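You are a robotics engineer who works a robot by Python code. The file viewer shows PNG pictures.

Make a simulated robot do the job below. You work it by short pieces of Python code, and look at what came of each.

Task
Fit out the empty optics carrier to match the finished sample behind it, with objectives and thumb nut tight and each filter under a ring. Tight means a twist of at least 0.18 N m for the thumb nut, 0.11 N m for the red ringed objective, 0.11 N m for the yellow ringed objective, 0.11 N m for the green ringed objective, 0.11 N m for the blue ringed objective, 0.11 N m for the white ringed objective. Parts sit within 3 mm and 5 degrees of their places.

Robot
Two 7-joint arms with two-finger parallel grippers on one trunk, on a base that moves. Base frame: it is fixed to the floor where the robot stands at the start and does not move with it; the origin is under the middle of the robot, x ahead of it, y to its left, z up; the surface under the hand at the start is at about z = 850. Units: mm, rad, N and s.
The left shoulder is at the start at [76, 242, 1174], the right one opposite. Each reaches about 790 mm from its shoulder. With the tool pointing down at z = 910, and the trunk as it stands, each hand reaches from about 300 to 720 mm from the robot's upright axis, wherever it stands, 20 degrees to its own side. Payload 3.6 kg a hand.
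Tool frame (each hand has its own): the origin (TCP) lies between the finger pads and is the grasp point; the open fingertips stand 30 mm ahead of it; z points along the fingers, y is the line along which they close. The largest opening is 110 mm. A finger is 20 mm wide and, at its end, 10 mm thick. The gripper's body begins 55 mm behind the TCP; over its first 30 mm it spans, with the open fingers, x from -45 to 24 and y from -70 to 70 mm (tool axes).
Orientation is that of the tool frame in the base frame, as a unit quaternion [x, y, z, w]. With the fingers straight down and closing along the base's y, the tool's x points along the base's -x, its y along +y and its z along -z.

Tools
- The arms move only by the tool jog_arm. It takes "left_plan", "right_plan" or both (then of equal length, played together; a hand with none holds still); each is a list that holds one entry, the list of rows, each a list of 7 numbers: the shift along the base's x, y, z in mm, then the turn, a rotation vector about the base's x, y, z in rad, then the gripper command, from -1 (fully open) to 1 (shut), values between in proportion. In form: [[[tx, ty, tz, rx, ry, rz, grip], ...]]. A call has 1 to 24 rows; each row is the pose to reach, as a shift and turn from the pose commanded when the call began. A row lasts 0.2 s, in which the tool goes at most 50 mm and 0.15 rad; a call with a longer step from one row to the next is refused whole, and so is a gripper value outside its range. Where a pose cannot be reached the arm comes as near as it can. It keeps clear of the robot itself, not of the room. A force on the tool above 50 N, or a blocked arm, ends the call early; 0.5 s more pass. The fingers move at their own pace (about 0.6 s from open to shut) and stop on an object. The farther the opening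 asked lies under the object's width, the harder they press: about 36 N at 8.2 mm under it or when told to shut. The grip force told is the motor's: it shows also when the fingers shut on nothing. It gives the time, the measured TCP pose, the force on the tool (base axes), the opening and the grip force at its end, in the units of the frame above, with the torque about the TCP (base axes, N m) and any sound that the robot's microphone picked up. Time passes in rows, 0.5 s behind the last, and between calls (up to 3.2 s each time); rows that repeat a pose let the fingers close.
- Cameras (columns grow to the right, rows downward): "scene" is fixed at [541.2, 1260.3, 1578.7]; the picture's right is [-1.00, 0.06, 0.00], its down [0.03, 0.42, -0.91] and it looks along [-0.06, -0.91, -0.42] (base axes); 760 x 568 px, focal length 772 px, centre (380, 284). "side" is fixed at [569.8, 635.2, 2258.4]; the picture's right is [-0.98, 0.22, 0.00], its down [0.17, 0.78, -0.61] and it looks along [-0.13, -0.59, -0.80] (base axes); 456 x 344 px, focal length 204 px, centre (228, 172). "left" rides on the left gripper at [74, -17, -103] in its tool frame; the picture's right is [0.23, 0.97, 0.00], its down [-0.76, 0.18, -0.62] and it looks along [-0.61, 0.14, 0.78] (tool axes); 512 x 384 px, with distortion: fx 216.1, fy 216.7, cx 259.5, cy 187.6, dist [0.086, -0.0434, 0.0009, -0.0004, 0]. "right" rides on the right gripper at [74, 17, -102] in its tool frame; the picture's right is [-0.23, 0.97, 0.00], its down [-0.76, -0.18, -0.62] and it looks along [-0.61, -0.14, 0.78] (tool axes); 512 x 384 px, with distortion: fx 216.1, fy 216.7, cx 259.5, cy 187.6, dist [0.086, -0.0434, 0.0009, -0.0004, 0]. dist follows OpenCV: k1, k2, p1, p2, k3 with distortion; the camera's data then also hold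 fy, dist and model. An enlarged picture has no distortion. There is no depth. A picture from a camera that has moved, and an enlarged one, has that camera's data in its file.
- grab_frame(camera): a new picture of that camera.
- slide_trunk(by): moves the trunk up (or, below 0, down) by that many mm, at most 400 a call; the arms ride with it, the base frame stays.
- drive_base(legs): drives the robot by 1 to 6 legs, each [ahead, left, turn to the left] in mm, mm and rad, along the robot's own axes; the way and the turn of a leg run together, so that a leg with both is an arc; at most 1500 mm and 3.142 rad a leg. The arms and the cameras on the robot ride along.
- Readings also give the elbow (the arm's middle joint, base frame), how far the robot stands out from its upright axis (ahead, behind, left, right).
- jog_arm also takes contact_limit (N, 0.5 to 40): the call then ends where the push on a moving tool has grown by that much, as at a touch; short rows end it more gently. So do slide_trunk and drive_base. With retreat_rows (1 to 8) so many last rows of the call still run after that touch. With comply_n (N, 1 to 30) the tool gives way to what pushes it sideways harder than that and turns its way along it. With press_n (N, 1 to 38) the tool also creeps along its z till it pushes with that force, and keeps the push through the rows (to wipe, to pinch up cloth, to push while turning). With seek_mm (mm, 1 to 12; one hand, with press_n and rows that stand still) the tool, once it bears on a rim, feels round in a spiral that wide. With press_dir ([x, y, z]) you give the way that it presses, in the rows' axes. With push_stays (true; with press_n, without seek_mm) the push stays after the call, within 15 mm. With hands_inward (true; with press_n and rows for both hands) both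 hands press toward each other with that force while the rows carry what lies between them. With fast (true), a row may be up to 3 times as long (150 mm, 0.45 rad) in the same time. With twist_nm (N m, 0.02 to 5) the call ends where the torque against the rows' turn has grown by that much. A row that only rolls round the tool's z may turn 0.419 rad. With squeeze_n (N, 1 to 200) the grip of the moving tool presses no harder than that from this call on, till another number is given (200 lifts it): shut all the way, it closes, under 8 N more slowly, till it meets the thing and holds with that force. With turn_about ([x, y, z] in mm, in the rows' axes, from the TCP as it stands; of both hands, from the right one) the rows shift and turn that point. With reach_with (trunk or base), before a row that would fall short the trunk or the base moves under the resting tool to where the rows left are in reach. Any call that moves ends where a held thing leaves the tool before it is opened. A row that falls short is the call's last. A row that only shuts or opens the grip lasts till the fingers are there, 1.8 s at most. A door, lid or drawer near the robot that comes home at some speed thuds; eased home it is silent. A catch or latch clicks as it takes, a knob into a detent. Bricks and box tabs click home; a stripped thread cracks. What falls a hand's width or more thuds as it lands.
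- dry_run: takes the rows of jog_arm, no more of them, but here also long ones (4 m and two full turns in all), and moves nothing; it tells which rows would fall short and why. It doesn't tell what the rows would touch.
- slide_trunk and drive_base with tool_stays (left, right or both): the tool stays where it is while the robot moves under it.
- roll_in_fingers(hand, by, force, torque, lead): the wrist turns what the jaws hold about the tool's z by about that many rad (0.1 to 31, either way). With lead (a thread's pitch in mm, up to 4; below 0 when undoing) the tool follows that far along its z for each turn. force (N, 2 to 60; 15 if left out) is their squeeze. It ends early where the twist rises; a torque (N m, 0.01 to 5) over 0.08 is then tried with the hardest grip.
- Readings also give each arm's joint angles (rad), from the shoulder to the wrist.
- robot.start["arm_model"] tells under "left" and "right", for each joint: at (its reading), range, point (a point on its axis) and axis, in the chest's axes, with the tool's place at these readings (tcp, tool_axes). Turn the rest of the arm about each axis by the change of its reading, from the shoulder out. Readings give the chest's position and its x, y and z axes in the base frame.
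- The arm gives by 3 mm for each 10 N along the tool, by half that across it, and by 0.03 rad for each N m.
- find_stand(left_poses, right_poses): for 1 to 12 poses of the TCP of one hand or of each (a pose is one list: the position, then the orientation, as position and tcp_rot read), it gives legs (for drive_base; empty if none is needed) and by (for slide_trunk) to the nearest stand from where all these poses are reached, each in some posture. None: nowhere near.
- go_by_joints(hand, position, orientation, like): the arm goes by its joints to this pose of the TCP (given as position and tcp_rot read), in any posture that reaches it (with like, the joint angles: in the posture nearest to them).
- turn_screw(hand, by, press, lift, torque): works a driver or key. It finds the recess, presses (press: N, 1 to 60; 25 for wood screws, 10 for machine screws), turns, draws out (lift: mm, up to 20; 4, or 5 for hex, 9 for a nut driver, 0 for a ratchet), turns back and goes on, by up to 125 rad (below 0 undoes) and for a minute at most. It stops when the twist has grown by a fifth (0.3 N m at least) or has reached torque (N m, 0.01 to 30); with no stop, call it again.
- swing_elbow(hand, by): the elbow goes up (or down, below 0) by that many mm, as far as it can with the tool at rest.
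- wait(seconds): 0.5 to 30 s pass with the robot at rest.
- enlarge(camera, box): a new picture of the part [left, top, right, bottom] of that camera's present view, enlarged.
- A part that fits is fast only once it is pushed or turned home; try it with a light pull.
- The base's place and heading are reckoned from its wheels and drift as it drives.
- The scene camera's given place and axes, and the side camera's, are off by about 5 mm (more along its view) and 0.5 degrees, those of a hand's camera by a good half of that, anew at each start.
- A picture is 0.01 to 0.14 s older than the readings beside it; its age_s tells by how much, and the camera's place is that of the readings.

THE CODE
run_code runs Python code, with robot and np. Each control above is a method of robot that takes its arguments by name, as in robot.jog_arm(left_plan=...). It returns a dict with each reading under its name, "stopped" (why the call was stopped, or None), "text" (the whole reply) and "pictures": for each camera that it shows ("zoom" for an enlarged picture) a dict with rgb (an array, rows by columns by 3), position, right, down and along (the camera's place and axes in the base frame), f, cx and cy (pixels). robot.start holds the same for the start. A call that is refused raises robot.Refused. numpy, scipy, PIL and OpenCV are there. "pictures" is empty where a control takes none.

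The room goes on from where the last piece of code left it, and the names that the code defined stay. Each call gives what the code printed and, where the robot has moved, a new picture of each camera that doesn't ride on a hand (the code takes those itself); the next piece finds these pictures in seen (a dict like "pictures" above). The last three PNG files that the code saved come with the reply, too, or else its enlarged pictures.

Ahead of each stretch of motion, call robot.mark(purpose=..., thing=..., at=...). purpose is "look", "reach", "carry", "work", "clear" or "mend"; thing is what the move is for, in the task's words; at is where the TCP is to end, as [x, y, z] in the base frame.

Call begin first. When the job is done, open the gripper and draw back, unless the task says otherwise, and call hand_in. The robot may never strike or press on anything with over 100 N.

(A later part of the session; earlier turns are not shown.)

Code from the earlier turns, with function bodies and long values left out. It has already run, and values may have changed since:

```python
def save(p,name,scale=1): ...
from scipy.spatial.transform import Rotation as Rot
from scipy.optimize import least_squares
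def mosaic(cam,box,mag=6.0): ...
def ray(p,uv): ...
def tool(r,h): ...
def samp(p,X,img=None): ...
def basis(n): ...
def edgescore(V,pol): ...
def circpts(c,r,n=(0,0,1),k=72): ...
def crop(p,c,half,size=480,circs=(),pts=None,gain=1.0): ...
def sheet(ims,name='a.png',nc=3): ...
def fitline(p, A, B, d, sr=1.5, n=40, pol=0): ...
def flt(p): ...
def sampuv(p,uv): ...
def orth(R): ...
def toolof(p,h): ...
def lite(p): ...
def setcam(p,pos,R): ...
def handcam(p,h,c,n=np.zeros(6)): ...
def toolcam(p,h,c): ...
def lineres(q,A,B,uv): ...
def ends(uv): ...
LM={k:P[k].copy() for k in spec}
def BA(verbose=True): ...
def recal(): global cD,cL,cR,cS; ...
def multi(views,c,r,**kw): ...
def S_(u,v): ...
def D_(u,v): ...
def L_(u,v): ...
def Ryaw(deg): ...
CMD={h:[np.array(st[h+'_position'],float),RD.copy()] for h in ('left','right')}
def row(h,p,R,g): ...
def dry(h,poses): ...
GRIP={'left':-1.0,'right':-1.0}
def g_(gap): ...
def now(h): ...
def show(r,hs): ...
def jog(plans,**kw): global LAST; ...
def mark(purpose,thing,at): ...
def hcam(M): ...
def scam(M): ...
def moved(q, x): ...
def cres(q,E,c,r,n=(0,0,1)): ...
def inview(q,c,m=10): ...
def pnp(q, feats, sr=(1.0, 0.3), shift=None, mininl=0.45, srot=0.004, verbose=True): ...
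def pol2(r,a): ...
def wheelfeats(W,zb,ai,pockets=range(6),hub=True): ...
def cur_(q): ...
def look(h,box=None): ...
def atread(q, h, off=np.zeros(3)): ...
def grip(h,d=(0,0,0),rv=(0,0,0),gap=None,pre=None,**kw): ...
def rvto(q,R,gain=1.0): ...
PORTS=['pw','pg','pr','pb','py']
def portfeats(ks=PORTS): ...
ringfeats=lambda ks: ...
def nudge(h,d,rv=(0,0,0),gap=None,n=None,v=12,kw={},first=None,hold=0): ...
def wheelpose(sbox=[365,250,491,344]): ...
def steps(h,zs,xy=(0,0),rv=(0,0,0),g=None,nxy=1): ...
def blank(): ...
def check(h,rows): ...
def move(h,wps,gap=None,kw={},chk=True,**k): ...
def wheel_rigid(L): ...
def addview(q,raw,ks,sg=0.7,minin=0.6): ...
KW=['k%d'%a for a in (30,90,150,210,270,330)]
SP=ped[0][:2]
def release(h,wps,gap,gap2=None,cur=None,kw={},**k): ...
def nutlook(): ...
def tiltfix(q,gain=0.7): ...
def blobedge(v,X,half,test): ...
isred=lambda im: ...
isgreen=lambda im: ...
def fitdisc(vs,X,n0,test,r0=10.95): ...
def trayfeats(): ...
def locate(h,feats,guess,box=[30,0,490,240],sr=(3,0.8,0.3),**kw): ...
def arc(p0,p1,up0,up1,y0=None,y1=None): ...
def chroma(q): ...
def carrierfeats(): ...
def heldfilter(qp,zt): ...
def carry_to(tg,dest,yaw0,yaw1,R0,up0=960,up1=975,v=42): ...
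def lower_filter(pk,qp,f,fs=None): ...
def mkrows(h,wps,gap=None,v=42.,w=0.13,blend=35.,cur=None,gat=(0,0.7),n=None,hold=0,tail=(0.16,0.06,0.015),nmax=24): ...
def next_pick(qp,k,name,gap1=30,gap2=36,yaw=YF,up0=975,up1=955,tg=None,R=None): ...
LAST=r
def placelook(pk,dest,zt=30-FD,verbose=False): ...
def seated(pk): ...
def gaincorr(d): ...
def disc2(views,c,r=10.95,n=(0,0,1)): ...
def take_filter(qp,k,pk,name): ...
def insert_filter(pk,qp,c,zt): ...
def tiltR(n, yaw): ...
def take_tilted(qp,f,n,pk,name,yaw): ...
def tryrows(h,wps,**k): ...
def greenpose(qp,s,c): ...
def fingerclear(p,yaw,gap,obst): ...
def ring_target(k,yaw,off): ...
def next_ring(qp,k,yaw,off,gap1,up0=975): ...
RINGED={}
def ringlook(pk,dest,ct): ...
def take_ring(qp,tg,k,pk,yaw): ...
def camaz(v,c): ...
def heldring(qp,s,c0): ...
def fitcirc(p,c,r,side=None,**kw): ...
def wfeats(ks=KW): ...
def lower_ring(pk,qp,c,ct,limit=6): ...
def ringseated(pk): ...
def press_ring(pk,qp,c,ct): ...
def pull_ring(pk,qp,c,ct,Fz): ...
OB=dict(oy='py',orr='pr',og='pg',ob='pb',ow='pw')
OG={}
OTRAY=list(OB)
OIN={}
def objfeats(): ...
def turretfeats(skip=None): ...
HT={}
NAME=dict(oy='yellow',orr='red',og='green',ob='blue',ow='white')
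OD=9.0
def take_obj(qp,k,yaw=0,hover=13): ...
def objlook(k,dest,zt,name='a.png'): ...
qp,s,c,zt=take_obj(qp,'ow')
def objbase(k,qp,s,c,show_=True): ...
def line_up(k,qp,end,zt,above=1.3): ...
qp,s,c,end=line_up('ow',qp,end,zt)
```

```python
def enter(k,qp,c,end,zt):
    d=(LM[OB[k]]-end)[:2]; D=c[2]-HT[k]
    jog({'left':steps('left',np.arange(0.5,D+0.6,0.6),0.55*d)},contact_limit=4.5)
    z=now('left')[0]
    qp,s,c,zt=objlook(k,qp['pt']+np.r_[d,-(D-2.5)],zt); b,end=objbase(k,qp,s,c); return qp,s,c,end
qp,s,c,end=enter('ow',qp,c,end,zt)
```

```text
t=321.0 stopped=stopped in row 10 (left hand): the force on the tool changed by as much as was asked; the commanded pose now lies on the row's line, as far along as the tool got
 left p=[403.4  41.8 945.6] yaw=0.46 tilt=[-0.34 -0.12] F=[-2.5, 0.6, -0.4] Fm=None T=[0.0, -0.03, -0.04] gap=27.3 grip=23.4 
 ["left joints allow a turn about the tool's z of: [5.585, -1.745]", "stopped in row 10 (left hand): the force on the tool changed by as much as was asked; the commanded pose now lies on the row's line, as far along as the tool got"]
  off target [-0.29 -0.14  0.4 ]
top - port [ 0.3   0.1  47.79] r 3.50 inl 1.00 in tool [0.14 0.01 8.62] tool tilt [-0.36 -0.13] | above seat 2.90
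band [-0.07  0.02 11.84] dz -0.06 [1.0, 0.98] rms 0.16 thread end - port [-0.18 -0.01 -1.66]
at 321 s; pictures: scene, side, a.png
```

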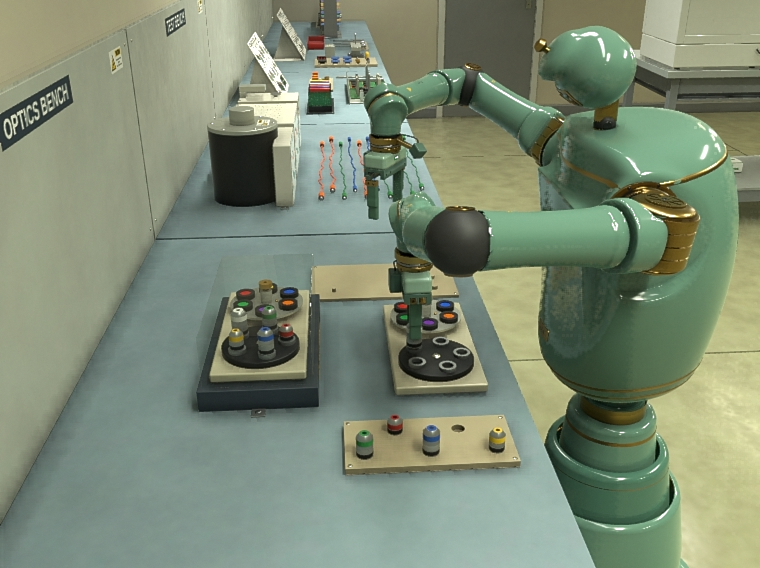

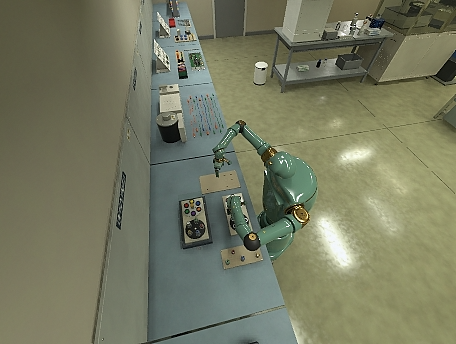

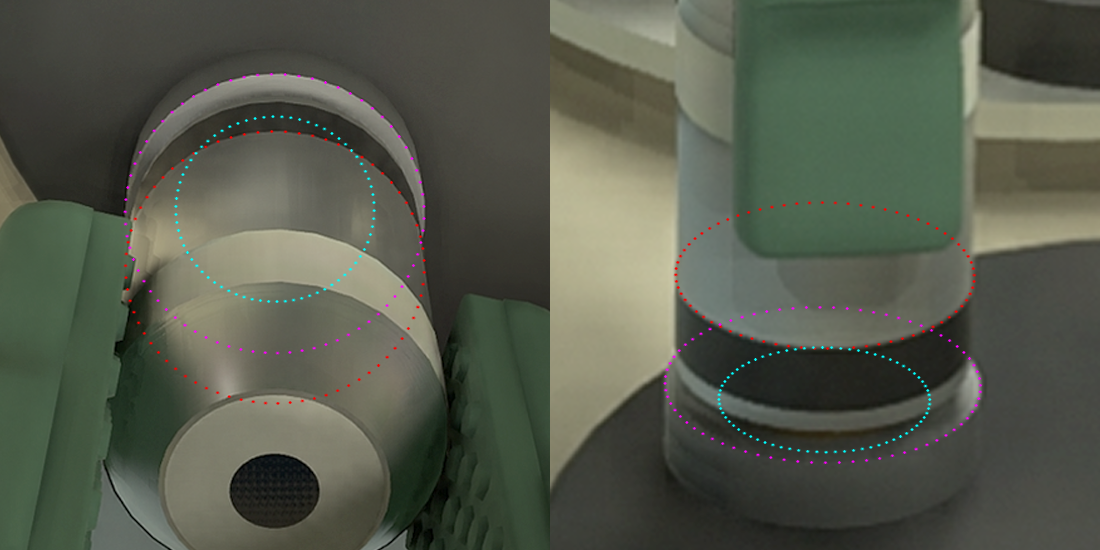

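```python
def screw(k,by=31,force=25,torque=0.16,lead=0.7):
    global LAST
    mark('work',NAME[k]+' ringed objective',np.r_[LM[OB[k]][:2],HT[k]+OD])
    r=robot.roll_in_fingers(hand='left',by=by,force=force,torque=torque,lead=lead); LAST=r; show(r,['left']); GRIP['left']=g_(r['left_finger_gap']); print(r['left_joint angles'],r['chest position'])
    pk=OB[k]; p=now('left')[0]
    qp=locate('left',turretfeats(pk)+objfeats(),np.r_[LM[pk][:2],p[2]+0.7],verbose=True,sr=(3,0.8,0.3))
    s=scam(mosaic('scene',[375,290,501,384]))
    c0=np.r_[LM[pk][:2],HT[k]+1]; f=fitcirc(qp,c0,3.45,pol=1,sr=2.5)
    d=ray(qp,f['uv']); t=((c0-qp['position'])[:2]@d[:2])/(d[:2]@d[:2]); X=qp['position']+t*d
    cb=np.r_[LM[pk][:2],LM[pk][2]+9+X[2]-HT[k]]; fb=fitcirc(s,cb,OG[k]-0.12,pol=-1,sr=2,fixr=True,arc=[(10,170)],na=240)
    d=ray(s,fb['uv']); Y=s['position']+d*(cb[1]-s['position'][1])/d[1]
    print('above seat: hand cam %.2f (inl %.2f), scene %.2f (inl %.2f)'%(X[2]-HT[k],f['inl'],Y[2]-LM[pk][2]-9,fb['inl']),'xy',(X-c0)[:2],Y[0]-cb[0])
    sheet([crop(qp,np.r_[LM[pk][:2],HT[k]-15],40,550,gain=1.3),crop(s,np.r_[LM[pk][:2],HT[k]-22],36,550,gain=1.3)],'a.png',2)
    return r,qp,X[2]-HT[k]
r,qp,h=screw('ow')
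```

```text
t=379.7 stopped=None
 left p=[404.9  42.1 944.9] yaw=59.34 tilt=[0.68 0.65] F=[-0.1, -0.2, 0.1] Fm=[0.2, -0.01, -0.39] T=[0.03, -0.04, 0.03] gap=42.0 grip=0.2 
 ['fingers rolled: 20.944', 'strokes: 7']
[1.501, 0.368, -1.461, 1.951, 2.079, -2.08, -2.979] [57.3, 0.5, 1178.0]
pnp n=9/29 dx [-2.28 -0.95 -0.47  0.25 -0.24  0.05] sd [0.06 0.04 0.08 0.03 0.04 0.02] rms [0.2, 0.6, 0.3, 0.5, 0.2, 0.4, 0.3, 0.4, 0.3]
  tool [403.8   41.38 944.19] yaw 59.41 tilt [0.71 0.94]
  off target [-0.1  -0.19 -1.41]
above seat: hand cam 0.86 (inl 1.00), scene 0.45 (inl 1.00) xy [-0.04  0.01] 0.04432771676493985
at 380 s; pictures: scene, side, a.png
```

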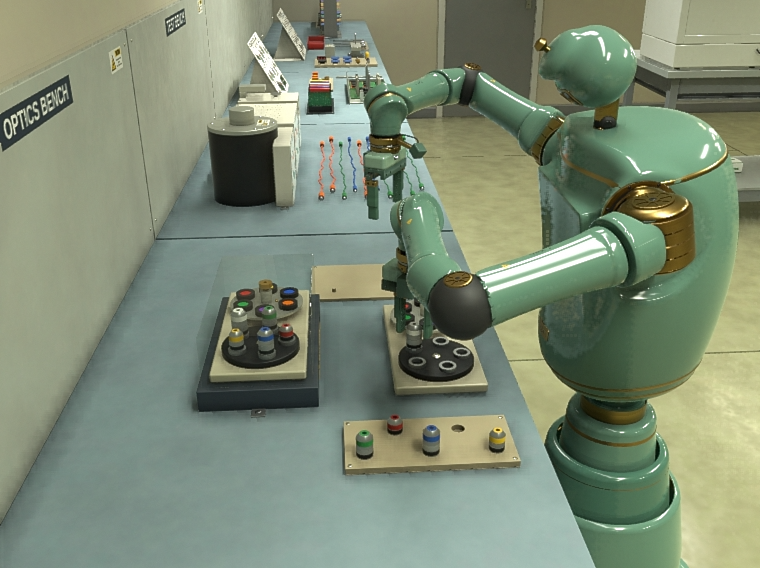

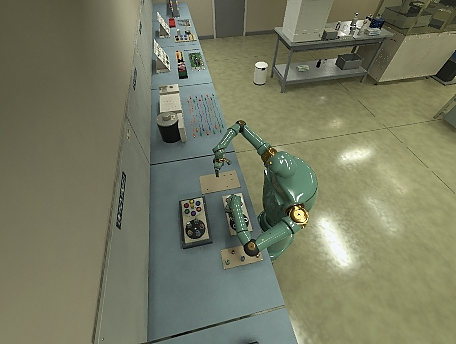

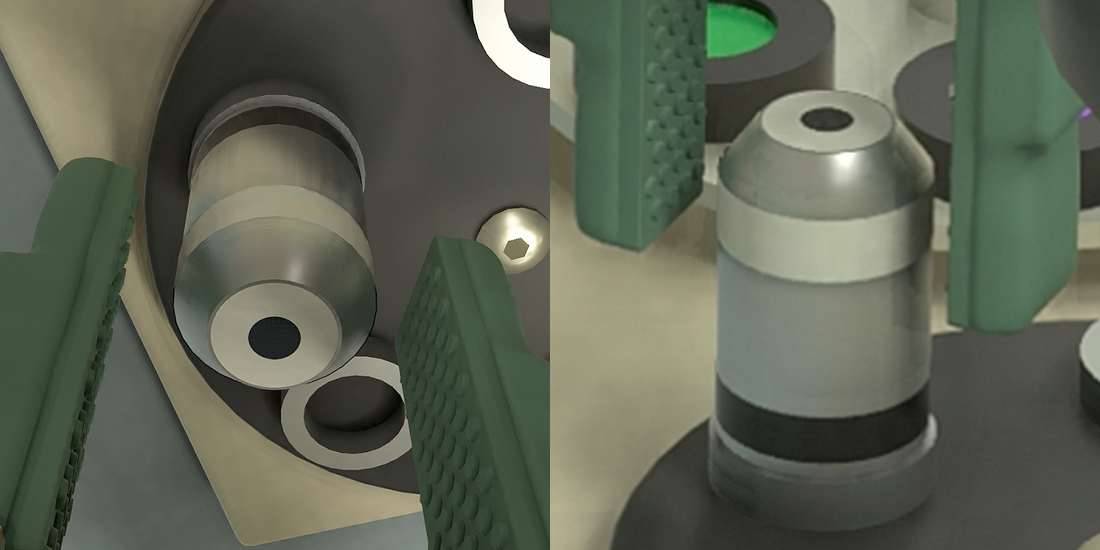

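```python
r,qp,h=screw('ow',by=12)
```

```text
t=410.0 stopped=the twist at the wrist rose to the torque asked for
 left p=[404.9  41.8 944.6] yaw=-121.69 tilt=[0.29 0.42] F=[-0.4, 0.8, 0.5] Fm=[-0.62, -0.03, 0.42] T=[0.03, -0.02, -0.02] gap=42.5 grip=0.1 
 ['fingers rolled: 4.084', 'strokes: 4', 'stopped: the twist at the wrist rose to the torque asked for']
[1.915, 0.326, -1.906, 1.948, 2.068, -1.496, -0.108] [57.2, 0.6, 1178.0]
pnp n=9/29 dx [ 3.2  -2.28  0.43 -0.03  0.05  0.12] sd [0.06 0.04 0.08 0.04 0.06 0.02] rms [0.2, 0.5, 0.4, 0.8, 0.4, 0.8, 0.3, 0.5, 0.3]
  tool [403.78  40.8  944.02] yaw -121.75 tilt [0.3  0.32]
  off target [-0.12 -0.76 -1.28]
above seat: hand cam -0.10 (inl 0.41), scene 0.00 (inl 1.00) xy [-0.19  0.06] 0.04358734492967642
at 410 s; pictures: scene, side, a.png
```

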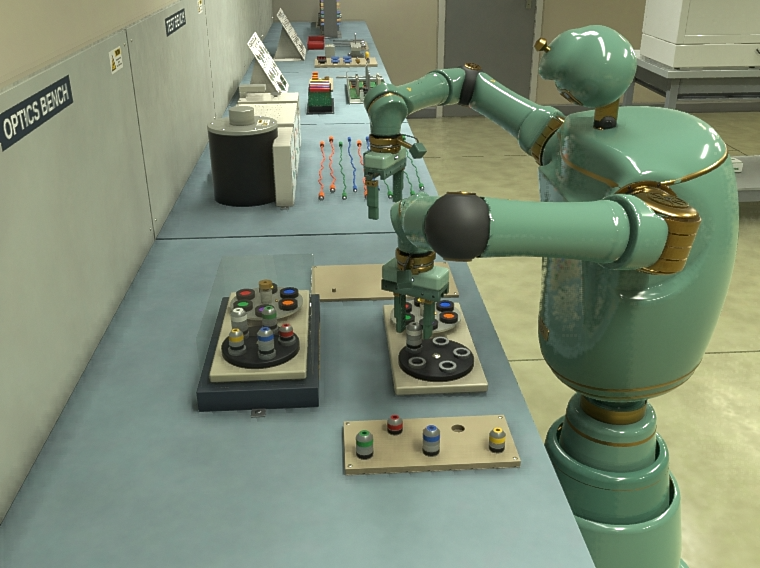

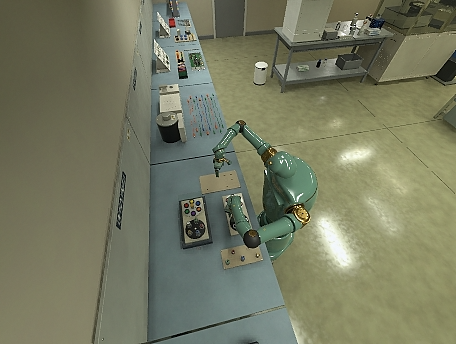

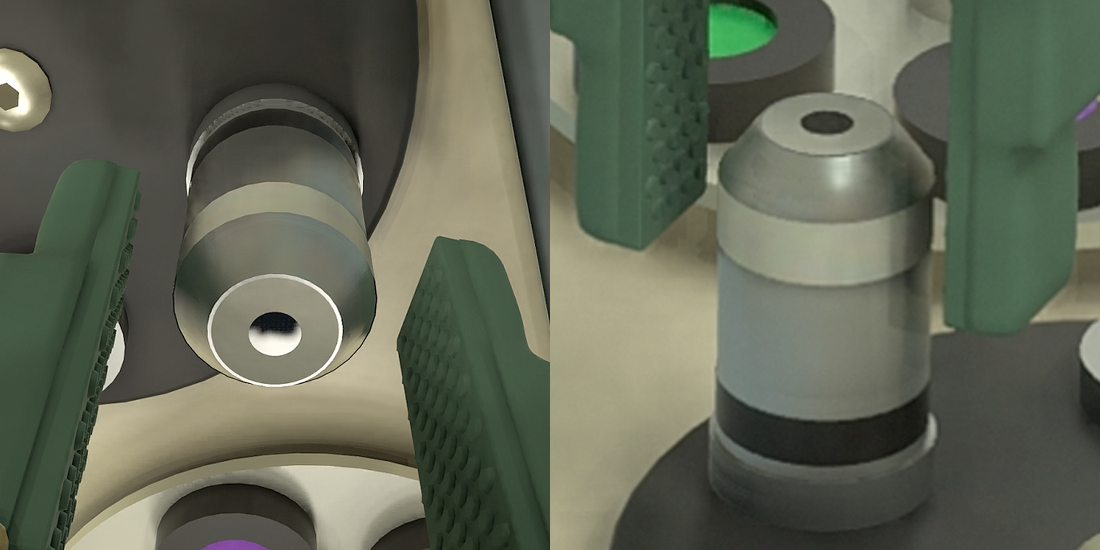

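```python
OIN['pw']=np.r_[LM['pw'][:2],HT['ow']]
def objfeats():
    return [(LM[k],3.42,dict()) for k in OTRAY]+[(LM[k],3.62,dict(pol=1)) for k in ('uA','uB','uC','uD')]
def turretfeats(skip=None):
    F=portfeats([p_ for p_ in PORTS if p_ not in OIN and p_!=skip])+[(c_,3.42,dict()) for c_ in OIN.values()]
    for k in KW: F+=[(RINGED[k],18.42,dict(side='far',fixr=True)),(RINGED[k],10.42,dict(side='near',fixr=True))]
    return F+[(np.r_[SP,925.53],3.33,dict(pol=1))]
def next_obj(qp,k,yaw):
    s=scam(mosaic('scene',[335,385,530,480])); f=fitcirc(s,LM[k],3.4,pol=1,sr=2); print('scene check',f['c']-LM[k],round(f['inl'],2))
    assert f['inl']<0.5 or np.linalg.norm(f['c']-LM[k])<1.5
    tg=LM[k]+[0,0,OD]; p=qp['pt']; mark('reach',NAME[k]+' ringed objective',tg)
    move('left',[(np.r_[p[:2],995],None),(np.r_[tg[:2],975],yaw),(tg,yaw)],gap=40,cur=cur_(qp),blend=[24,26],gat=(0.3,0.8))
    qp=locate('left',objfeats()+turretfeats(),tg)
    f=fitcirc(qp,LM[k],3.42,sr=2); print(f['c']-LM[k],round(f['inl'],2),'in tool',qp['Rt'].T@(f['c']-qp['pt'])); save(qp,'a.png',0.4)
    return qp
LM['og']=LM['og']+0.5*np.array([-0.17,-0.6,-0.63])
YO=-120
qp=next_obj(qp,'og',YO)
```

```text
scene check [ 0.05 -0.13  0.  ] 1.0
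t=413.3 stopped=None
 left p=[507.2 318.3 910.1] yaw=-119.90 tilt=[0.2  0.11] F=[-0.7, 0.6, -0.4] Fm=None T=[0.03, -0.01, 0.04] gap=40.2 grip=0.1 
 ["left joints allow a turn about the tool's z of: [2.094, -4.014]"]
pnp n=2/30 dx [ 1.6  -3.92  0.    0.5  -0.05  0.07] sd [0.1  0.32 0.42 0.34 0.17 0.21] rms [0.5, 0.2]
  tool [506.78 317.   909.76] yaw -119.92 tilt [0.22 0.62]
  off target [ 0.11  0.52 -0.42]
[0.01 0.01 0.  ] 1.0 in tool [-0.59  0.19  8.57]
at 413 s; pictures: scene, side, a.png
```

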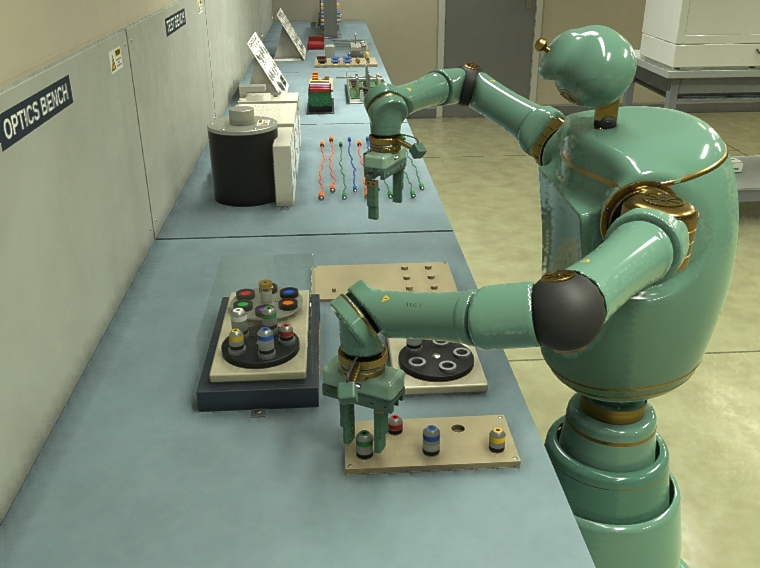

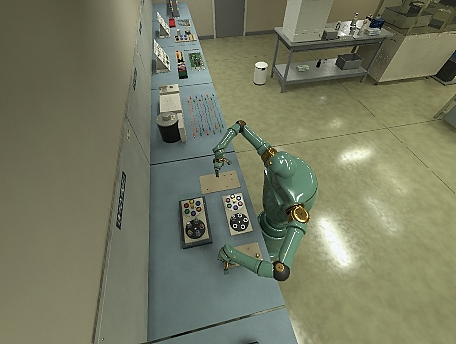

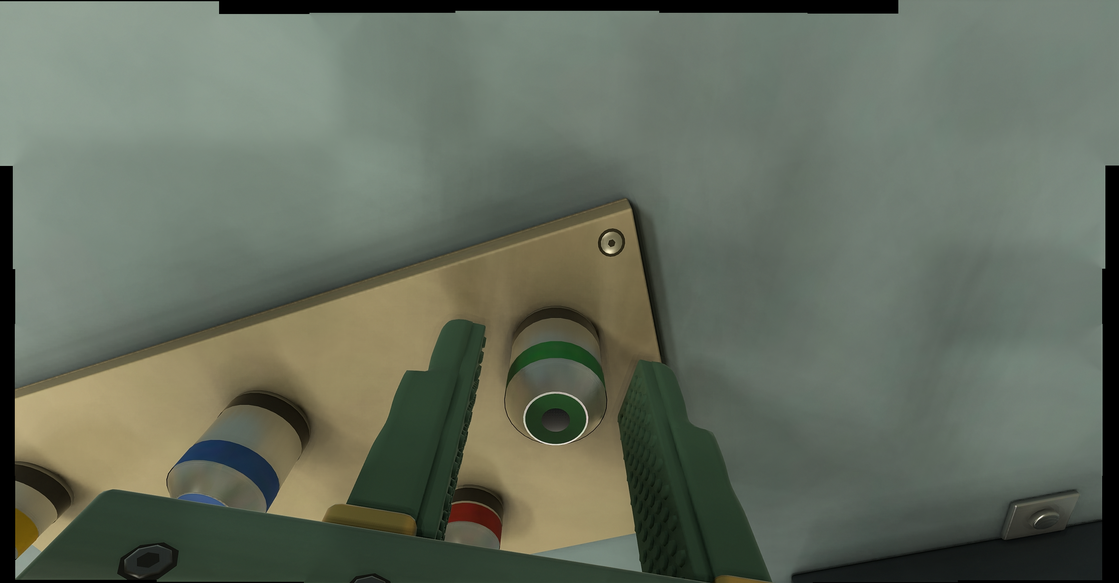

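```python
def objlook(k,dest,zt,name='a.png'):
    pk=OB[k]; qp=locate('left',turretfeats(pk)+[(LM[pk],14.95,dict(pol=-1,side='near',fixr=True))],dest,verbose=False)
    c0=qp['pt']+qp['Rt']@[0,0,zt]; f=fitcirc(qp,c0,3.45,n=-qp['Rt'][:,2],sr=1.5,dr=0.1); c=f['c']
    s=scam(mosaic('scene',[375,290,501,384]))
    print('top - port',c-LM[pk],'r %.2f inl %.2f'%(f['r'],f['inl']),'in tool',qp['Rt'].T@(c-qp['pt']),'tool tilt',np.degrees(qp['Rt'][:2,2]),'| above seat %.2f'%(c[2]-HT[k]))
    return qp,s,c,zt
def take_obj(qp,k,yaw,hover=8.5):
    f=fitcirc(qp,LM[k],3.42,sr=2); assert f['inl']>0.7 and np.linalg.norm(f['c']-LM[k])<1.2
    tg=f['c']+[0,0,OD]; d=tg-qp['pt']; d[2]=0 if abs(d[2])<1.5 else d[2]
    if np.linalg.norm(d)<0.45: d=np.zeros(3)
    r=grip('left',0.7*d,squeeze_n=25); assert 2*OG[k]-3.6<r['left_finger_gap']<2*OG[k]+0.5
    p=qp['pt']+d; zt=p[2]-LM[k][2]; OTRAY.remove(k); pk=OB[k]; below=zt+(HT[k]-LM[pk][2])+4.5
    dest=np.r_[LM[pk][:2],HT[k]+hover+zt]
    z0=max([LM[j][2] for j in OTRAY]+[880])+below+18; z1=max([c_[2] for c_ in OIN.values()]+[890])+below+22
    mark('carry',NAME[k]+' ringed objective',dest-[0,0,hover-2.9])
    move('left',[(np.r_[p[:2],z0],None),(np.r_[dest[:2],z1],yaw),(dest,yaw)],cur=(p,qp['Rt']),blend=[22,22],v=36)
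    qp,s,c,zt=objlook(k,dest,zt); b,end=objbase(k,qp,s,c); return qp,s,c,zt,end
qp,s,c,zt,end=take_obj(qp,'og',YO)
```

```text
t=414.8 stopped=None
 left p=[509.  318.5 909.2] yaw=-119.90 tilt=[0.04 0.16] F=[0.9, 0.1, -0.3] Fm=None T=[0.0, 0.01, 0.0] gap=25.3 grip=21.9 
 ["left joints allow a turn about the tool's z of: [2.094, -4.014]"]
t=418.7 stopped=None
 left p=[353.3  26.  944.8] yaw=-120.00 tilt=[-0.03 -0.41] F=[-0.2, -0.8, -1.4] Fm=None T=[0.01, -0.04, -0.03] gap=25.3 grip=21.4 
 ["left joints allow a turn about the tool's z of: [3.665, -3.84]"]
  off target [-0.05 -0.9  -0.09]
top - port [-0.28 -1.59 47.36] r 3.53 inl 0.97 in tool [-0.62  0.11  8.58] tool tilt [-0.03 -0.64] | above seat 8.42
band [-0.06 -1.18 18.1 ] dz 0.68 [1.0, 0.99] rms 0.23 thread end - port [-0.01 -1.16  4.6 ]
at 419 s; pictures: scene, side, a.png
```

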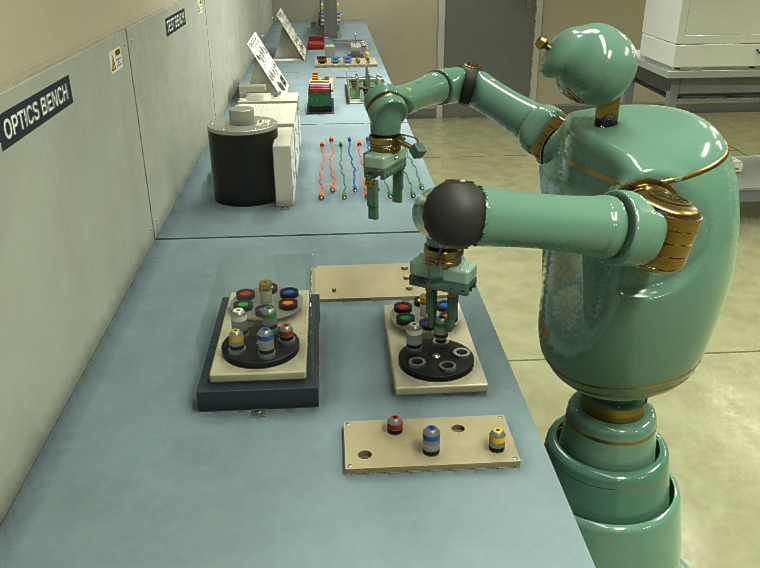

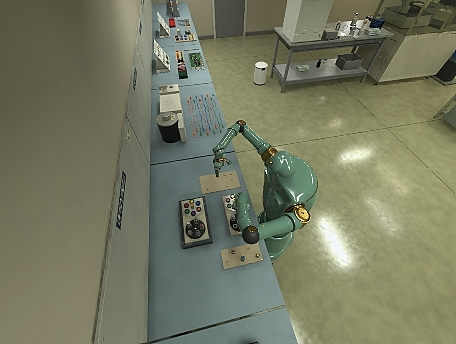

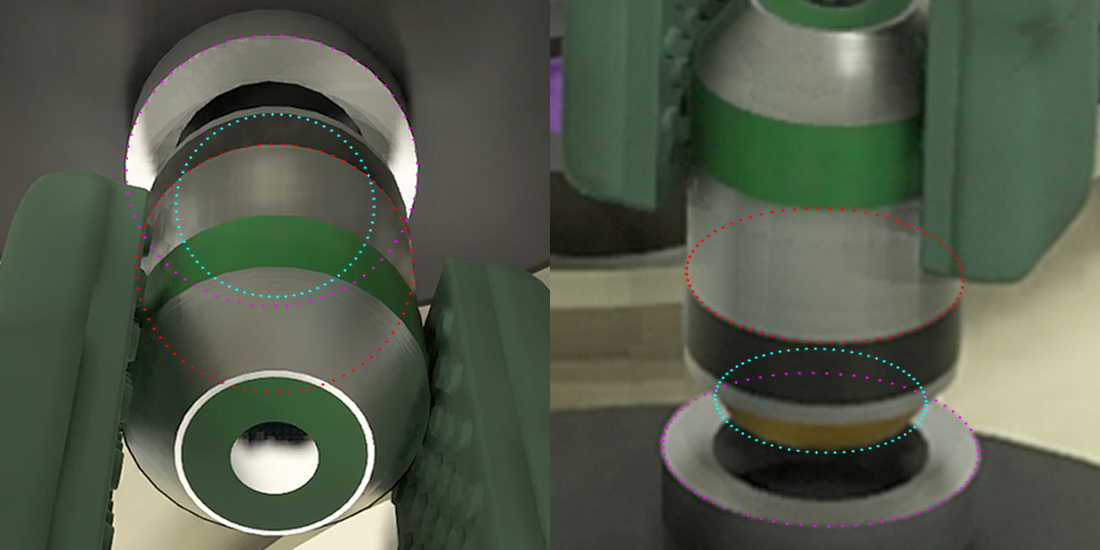

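```python
def zfix(k,qp,c,b):
    return (qp['Rt'].T@(b-qp['pt']))[2]-(HT[k]-LM[OB[k]][2]-9.0)
def set_in(k,qp,s,c,zt,end):
    b,end=objbase(k,qp,s,c,False); zt=zfix(k,qp,c,b)
    if np.linalg.norm((end-LM[OB[k]])[:2])>0.45:
        qp,s,c,end=line_up(k,qp,end,zt)
    c=c.copy(); c[2]=end[2]+4.5+HT[k]-LM[OB[k]][2]
    assert np.linalg.norm((end-LM[OB[k]])[:2])<0.9
    qp,s,c,end=enter(k,qp,c,end,zt)
    ok=end[2]-LM[OB[k]][2]<-1.0 and np.linalg.norm((end-LM[OB[k]])[:2])<0.6; print('ENTERED' if ok else 'NOT ENTERED')
    return qp,s,c,zt,end,ok
qp,s,c,zt,end,ok=set_in('og',qp,s,c,zt,end)
```

```text
band [-0.06 -1.18 18.1 ] dz 0.68 [1.0, 0.99] rms 0.23 thread end - port [-0.01 -1.16  4.6 ]
t=420.0 stopped=None
 left p=[353.3  26.3 940.2] yaw=-120.00 tilt=[0.04 0.16] F=[0.2, 0.0, -0.7] Fm=None T=[0.01, -0.03, 0.03] gap=25.3 grip=22.0 
 ["left joints allow a turn about the tool's z of: [3.665, -3.84]"]
  off target [ 0.09 -0.05  0.43]
top - port [-0.06 -0.4  45.17] r 3.51 inl 0.97 in tool [-0.16 -0.    7.89] tool tilt [ 0.01 -0.17] | above seat 6.23
band [ 0.04 -0.23 15.19] dz -0.04 [1.0, 0.95] rms 0.18 thread end - port [ 0.07 -0.21  1.7 ]
t=422.0 stopped=stopped in row 7 (left hand): the force on the tool changed by as much as was asked; the commanded pose now lies on the row's line, as far along as the tool got
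 left p=[353.3  27.9 938.1] yaw=-119.90 tilt=[ 0.06 -0.1 ] F=[2.2, -2.9, -2.0] Fm=None T=[0.01, -0.03, 0.01] gap=25.3 grip=22.1 
 ["left joints allow a turn about the tool's z of: [3.665, -3.84]", "stopped in row 7 (left hand): the force on the tool changed by as much as was asked; the commanded pose now lies on the row's line, as far along as the tool got"]
  off target [0.05 0.34 0.68]
top - port [-0.01  0.2  42.15] r 3.50 inl 0.97 in tool [-0.07  0.01  7.89] tool tilt [ 0.09 -0.35] | above seat 3.21
band [-0.    0.14 11.86] dz -0.36 [1.0, 0.93] rms 0.19 thread end - port [ 0.01  0.09 -1.64]
ENTERED
at 422 s; pictures: scene, side, a.png
```

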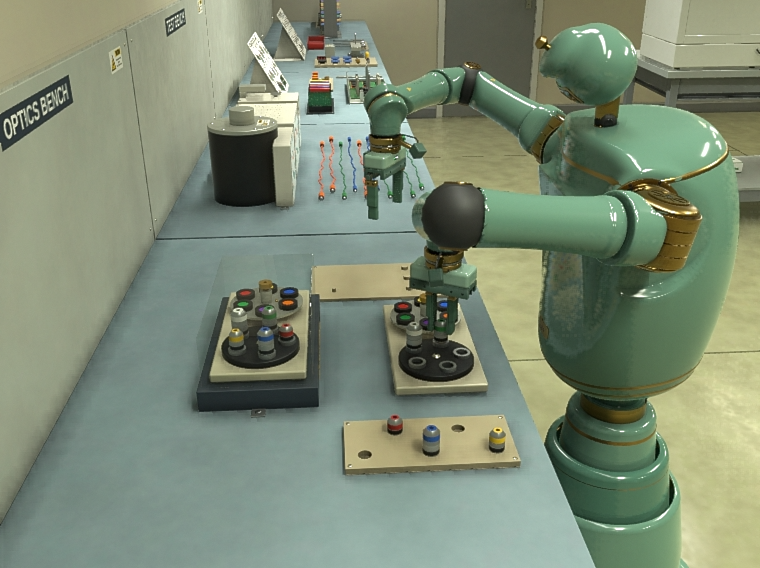

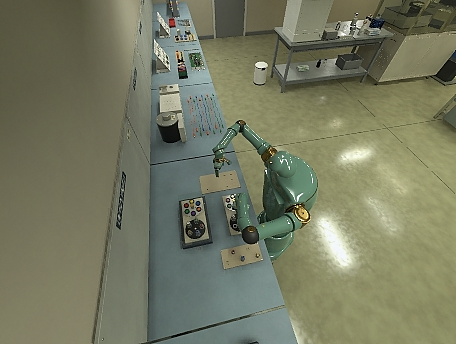

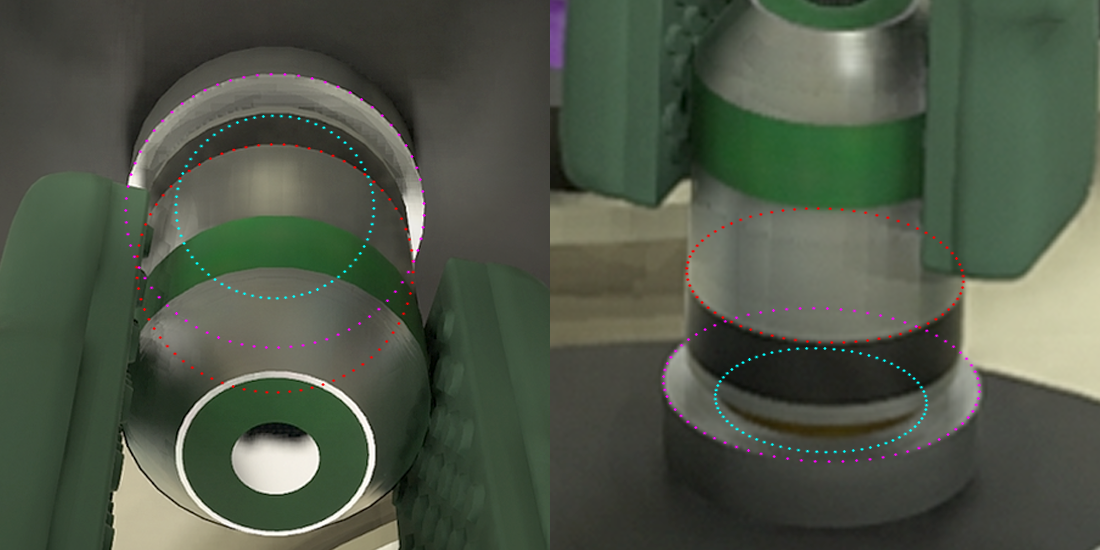

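```python
def screw(k,by=31,force=25,torque=0.16,lead=0.7):
    global LAST
    mark('work',NAME[k]+' ringed objective',np.r_[LM[OB[k]][:2],HT[k]+OD])
    r=robot.roll_in_fingers(hand='left',by=by,force=force,torque=torque,lead=lead); LAST=r; show(r,['left']); GRIP['left']=g_(r['left_finger_gap'])
    pk=OB[k]; p=now('left')[0]
    qp=locate('left',turretfeats(pk)+objfeats(),np.r_[LM[pk][:2],p[2]-0.3],verbose=True,sr=(3,0.8,0.3))
    s=scam(mosaic('scene',[375,290,501,384]))
    c0=np.r_[LM[pk][:2],HT[k]+0.5]; f=fitcirc(qp,c0,3.45,sr=2.0,dr=0.1)
    d=ray(qp,f['uv']); t=((c0-qp['position'])[:2]@d[:2])/(d[:2]@d[:2]); X=qp['position']+t*d
    cb=np.r_[LM[pk][:2],LM[pk][2]+9.3]; fb=fitcirc(s,cb,OG[k]-0.12,pol=-1,sr=1.6,fixr=True,arc=[(10,170)],na=240)
    d=ray(s,fb['uv']); Y=s['position']+d*(cb[1]-s['position'][1])/d[1]
    print('above seat: hand cam %.2f (inl %.2f), scene %.2f (inl %.2f)'%(X[2]-HT[k],f['inl'],Y[2]-LM[pk][2]-9,fb['inl']),'xy',(X-c0)[:2],round(Y[0]-cb[0],2))
    sheet([crop(qp,np.r_[LM[pk][:2],HT[k]-15],40,550,gain=1.3),crop(s,np.r_[LM[pk][:2],HT[k]-22],36,550,gain=1.3)],'a.png',2)
    return r,qp,X[2]-HT[k]
def screw_home(k):
    r,qp,h=screw(k)
    if r['stopped'] is None and 'heard' not in r['text'] and h<1.6: r,qp,h=screw(k,by=12)
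    return r,qp,h
r,qp,h=screw_home('og')
```

```text
t=489.4 stopped=None
 left p=[352.8  27.8 937.9] yaw=49.29 tilt=[-0.05  0.1 ] F=[-0.4, 0.3, 0.1] Fm=[0.28, -0.39, -0.17] T=[-0.01, -0.02, 0.03] gap=38.6 grip=0.1 
 ['fingers rolled: 22.166', 'strokes: 8']
pnp n=9/27 dx [-2.43 -0.2   0.26  0.19 -0.17  0.11] sd [0.04 0.04 0.03 0.03 0.04 0.01] rms [0.2, 0.5, 0.4, 0.4, 0.4, 0.3, 0.4, 0.4, 0.3]
  tool [352.22  25.17 939.18] yaw 49.22 tilt [-0.05  0.17]
  off target [-0.27  0.26  1.58]
above seat: hand cam 0.65 (inl 1.00), scene 0.23 (inl 0.93) xy [ 0.06 -0.03] -0.06
t=518.6 stopped=the twist at the wrist rose to the torque asked for
 left p=[353.3  27.  938.6] yaw=-125.38 tilt=[-0.46 -0.11] F=[0.3, -0.1, -0.3] Fm=[0.36, -0.03, -0.66] T=[0.0, -0.03, 0.01] gap=39.3 grip=0.0 
 ['fingers rolled: 2.862', 'strokes: 4', 'stopped: the twist at the wrist rose to the torque asked for']
pnp n=7/27 dx [ 1.76 -4.64 -0.19 -0.38  0.09  0.19] sd [0.03 0.03 0.04 0.02 0.03 0.01] rms [0.3, 0.5, 1.1, 0.3, 0.4, 0.4, 0.2]
  tool [352.48  24.55 938.28] yaw -125.37 tilt [-0.52 -0.26]
  off target [-0.   -0.37 -0.02]
above seat: hand cam 0.26 (inl 1.00), scene -0.08 (inl 0.92) xy [-0.04  0.02] -0.07
at 519 s; pictures: scene, side, a.png
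```

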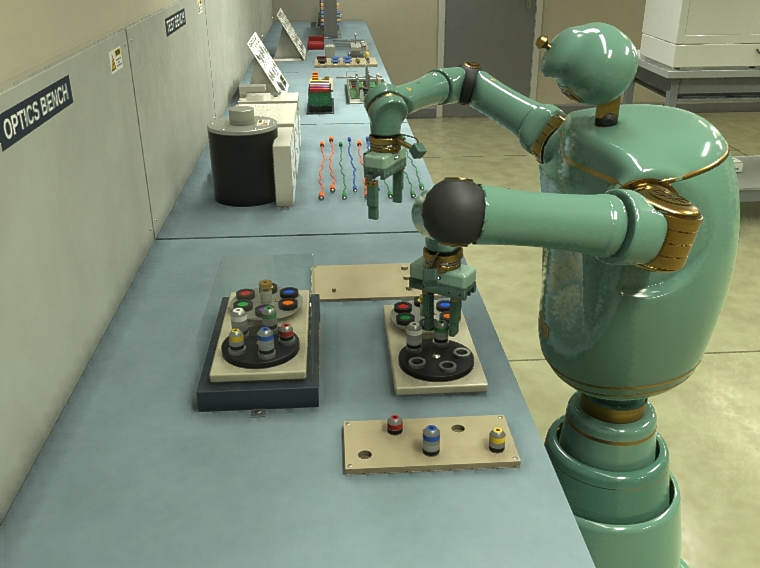

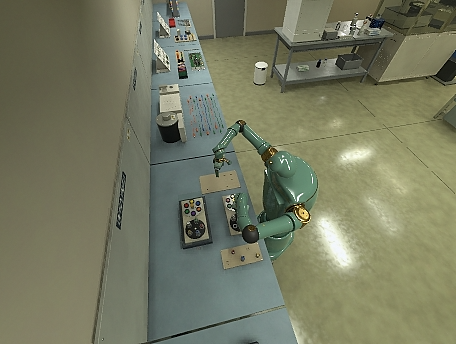

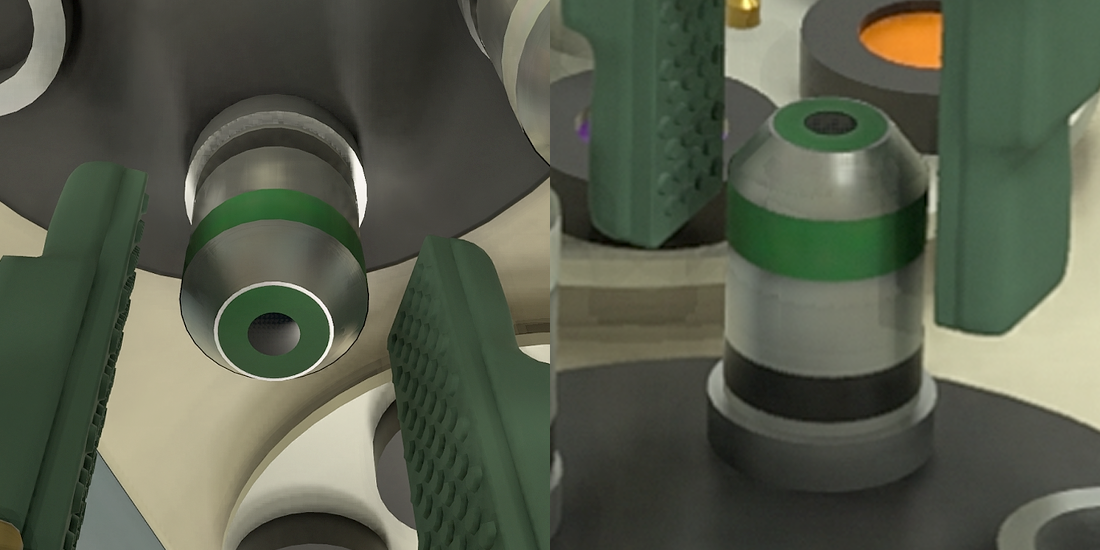

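```python
OIN['pg']=np.r_[LM['pg'][:2],HT['og']+0.2]
qp=next_obj(qp,'orr',YO)
qp,s,c,zt,end=take_obj(qp,'orr',YO)
```

```text
scene check [-0.04  0.03  0.  ] 1.0
t=521.8 stopped=None
 left p=[457.4 263.1 896.4] yaw=-120.10 tilt=[0.04 0.16] F=[-0.5, 0.4, 0.2] Fm=None T=[-0.02, -0.01, 0.0] gap=39.3 grip=0.1 
 ["left joints allow a turn about the tool's z of: [2.443, -3.84]"]
pnp n=4/28 dx [ 3.   -2.19  0.41 -0.11  0.08 -0.09] sd [0.03 0.02 0.03 0.04 0.02 0.02] rms [0.7, 1.1, 0.4, 0.5]
  tool [456.33 261.37 897.48] yaw -120.21 tilt [-0.08  0.22]
  off target [-0.44  0.62 -0.01]
[0.01 0.02 0.  ] 1.0 in tool [-0.32  0.72  8.99]
t=523.2 stopped=None
 left p=[456.4 262.3 898. ] yaw=-120.10 tilt=[-0.06  0.1 ] F=[0.9, 0.3, 0.3] Fm=None T=[0.02, 0.01, -0.01] gap=22.8 grip=21.0 
 ["left joints allow a turn about the tool's z of: [2.443, -3.84]"]
t=526.5 stopped=None
 left p=[321.5  70.5 932.7] yaw=-119.90 tilt=[ 0.06 -0.1 ] F=[-0.1, 0.3, -1.1] Fm=None T=[-0.01, -0.01, -0.01] gap=22.9 grip=21.1 
 ["left joints allow a turn about the tool's z of: [3.316, -3.491]"]
  off target [ 0.08  0.34 -0.25]
top - port [-0.28 -0.39 34.18] r 3.51 inl 1.00 in tool [-0.79  0.02  8.99] tool tilt [ 0.13 -0.21] | above seat 8.25
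band [-0.06  0.14 17.62] dz 0.37 [0.86, 0.74] rms 0.25 thread end - port [0.05 0.33 4.13]
at 527 s; pictures: scene, side, a.png
```

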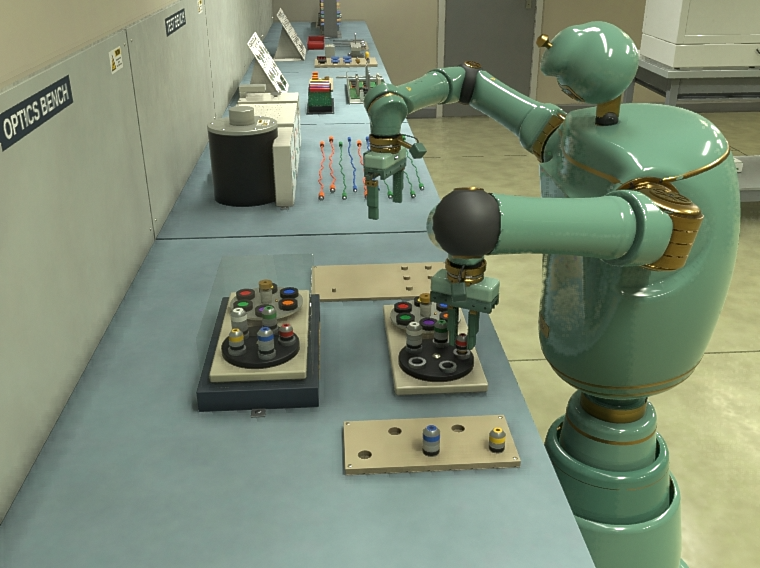

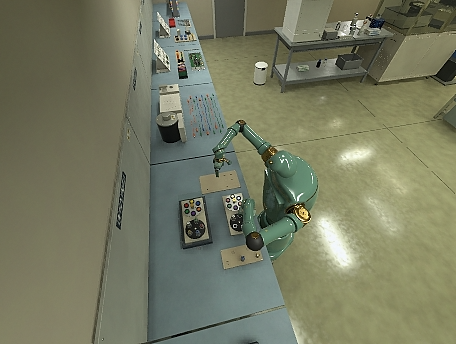

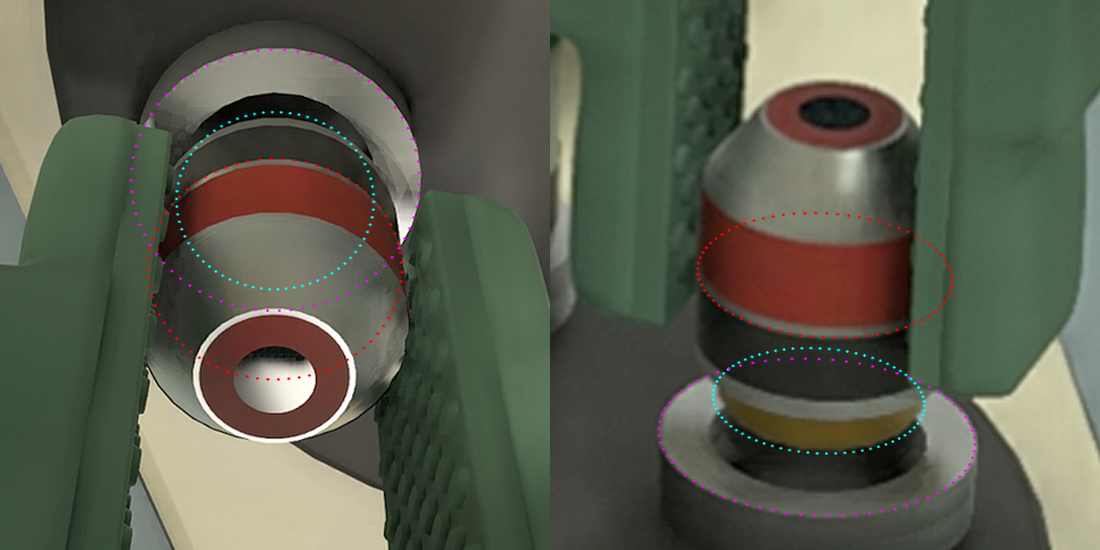

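```python
qp,s,c,zt,end,ok=set_in('orr',qp,s,c,zt,end)
if ok: r,qp,h=screw_home('orr')
```

```text
band [-0.06  0.14 17.62] dz 0.37 [0.86, 0.74] rms 0.25 thread end - port [0.05 0.33 4.13]
t=529.2 stopped=stopped in row 11 (left hand): the force on the tool changed by as much as was asked; the commanded pose now lies on the row's line, as far along as the tool got
 left p=[321.1  69.9 926.8] yaw=-119.90 tilt=[-0.1  -0.06] F=[-1.9, 2.3, -1.2] Fm=None T=[0.02, 0.08, -0.01] gap=22.8 grip=21.5 
 ["left joints allow a turn about the tool's z of: [3.316, -2.967]", "stopped in row 11 (left hand): the force on the tool changed by as much as was asked; the commanded pose now lies on the row's line, as far along as the tool got"]
  off target [ 0.19 -0.23  0.84]
top - port [ 0.17 -0.05 29.26] r 3.49 inl 1.00 in tool [ 0.09 -0.07  8.62] tool tilt [-0.22  0.37] | above seat 3.33
band [ 0.12  0.12 11.71] dz -0.63 [0.95, 0.76] rms 0.34 thread end - port [ 0.07  0.23 -1.79]
ENTERED
t=593.6 stopped=None
 left p=[321.1  70.3 925.9] yaw=69.64 tilt=[-0.75 -0.52] F=[0.0, 0.2, 0.1] Fm=[-0.3, 0.17, -0.3] T=[0.02, 0.0, 0.0] gap=35.9 grip=0.1 
 ['fingers rolled: 21.817', 'strokes: 8']
pnp n=6/25 dx [-3.43 -0.88 -1.03  0.49 -0.02  0.02] sd [0.04 0.03 0.07 0.03 0.04 0.02] rms [0.7, 0.5, 0.5, 0.6, 0.7, 0.7]
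  tool [321.32  68.75 925.73] yaw 69.58 tilt [-0.72 -0.18]
  off target [0.62 0.11 0.13]
above seat: hand cam 0.61 (inl 1.00), scene 0.19 (inl 0.91) xy [ 0.17 -0.02] -0.06
t=615.2 stopped=the twist at the wrist rose to the torque asked for
 left p=[320.3  71.3 925.3] yaw=119.49 tilt=[-0.33 -0.34] F=[0.0, -0.2, -0.1] Fm=[0.14, -0.04, -0.42] T=[0.01, -0.02, 0.03] gap=36.5 grip=0.0 
 ['fingers rolled: 3.142', 'strokes: 3', 'stopped: the twist at the wrist rose to the torque asked for']
pnp n=5/25 dx [-4.69 -3.62 -0.2   0.31  0.11  0.04] sd [0.03 0.04 0.17 0.08 0.05 0.03] rms [0.4, 0.7, 0.4, 0.8, 1.1]
  tool [319.95  69.53 926.07] yaw 119.50 tilt [-0.29 -0.25]
  off target [-0.74  0.89  1.07]
above seat: hand cam 0.35 (inl 0.96), scene -0.14 (inl 0.72) xy [0.03 0.03] -0.12
at 615 s; pictures: scene, side, a.png
```

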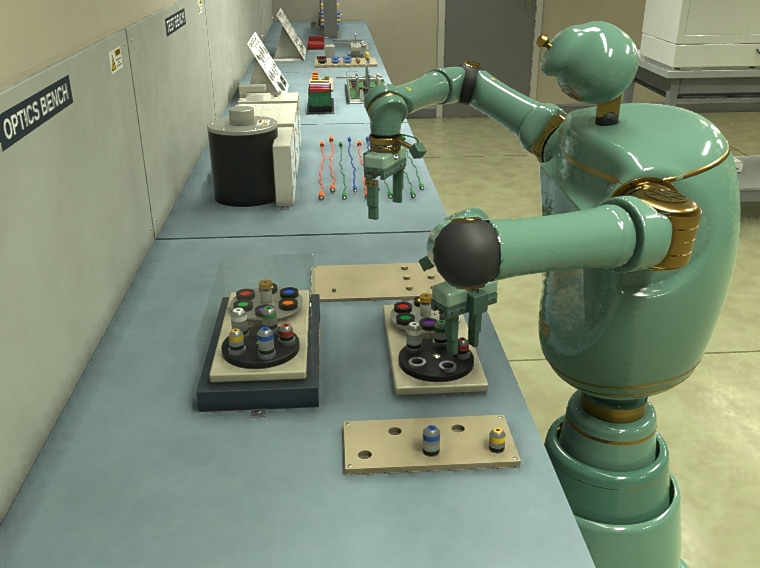

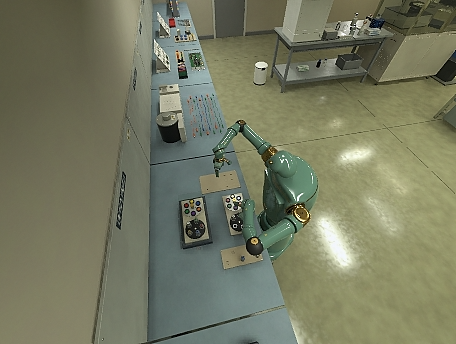

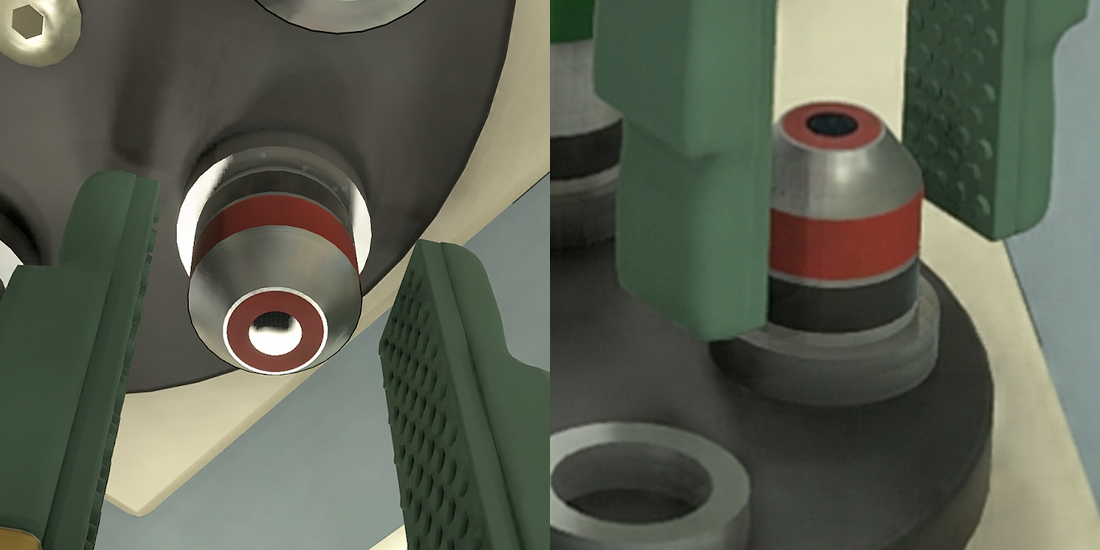

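```python
OIN['pr']=np.r_[LM['pr'][:2],HT['orr']+0.2]
CMD['left']=list(now('left')); p=qp['pt']; tg=LM['oy']+[0,0,OD]; dest=np.r_[LM['py'][:2],HT['oy']+8.5+OD]
wp=[(np.r_[p[:2],975],None),([345,200,968],-180),(np.r_[tg[:2]+[4,0],955],YO),(tg,YO)]
print(tryrows('left',wp,cur=cur_(qp),blend=[24,60,22]))
print(dry('left',[(np.r_[p[:2],975],119.5),([345,200,968],-180),(np.r_[tg[:2],950],YO),(tg,YO),(tg+[0,0,35],YO),([350,220,970],YO),(dest+[0,0,50],YO),(dest,YO)]))
blank()
```

```text
(23, np.float64(28.0), np.float64(0.13), 'every row is in reach')
every row is in reach
at 615 s; pictures: scene, side, n.png
```

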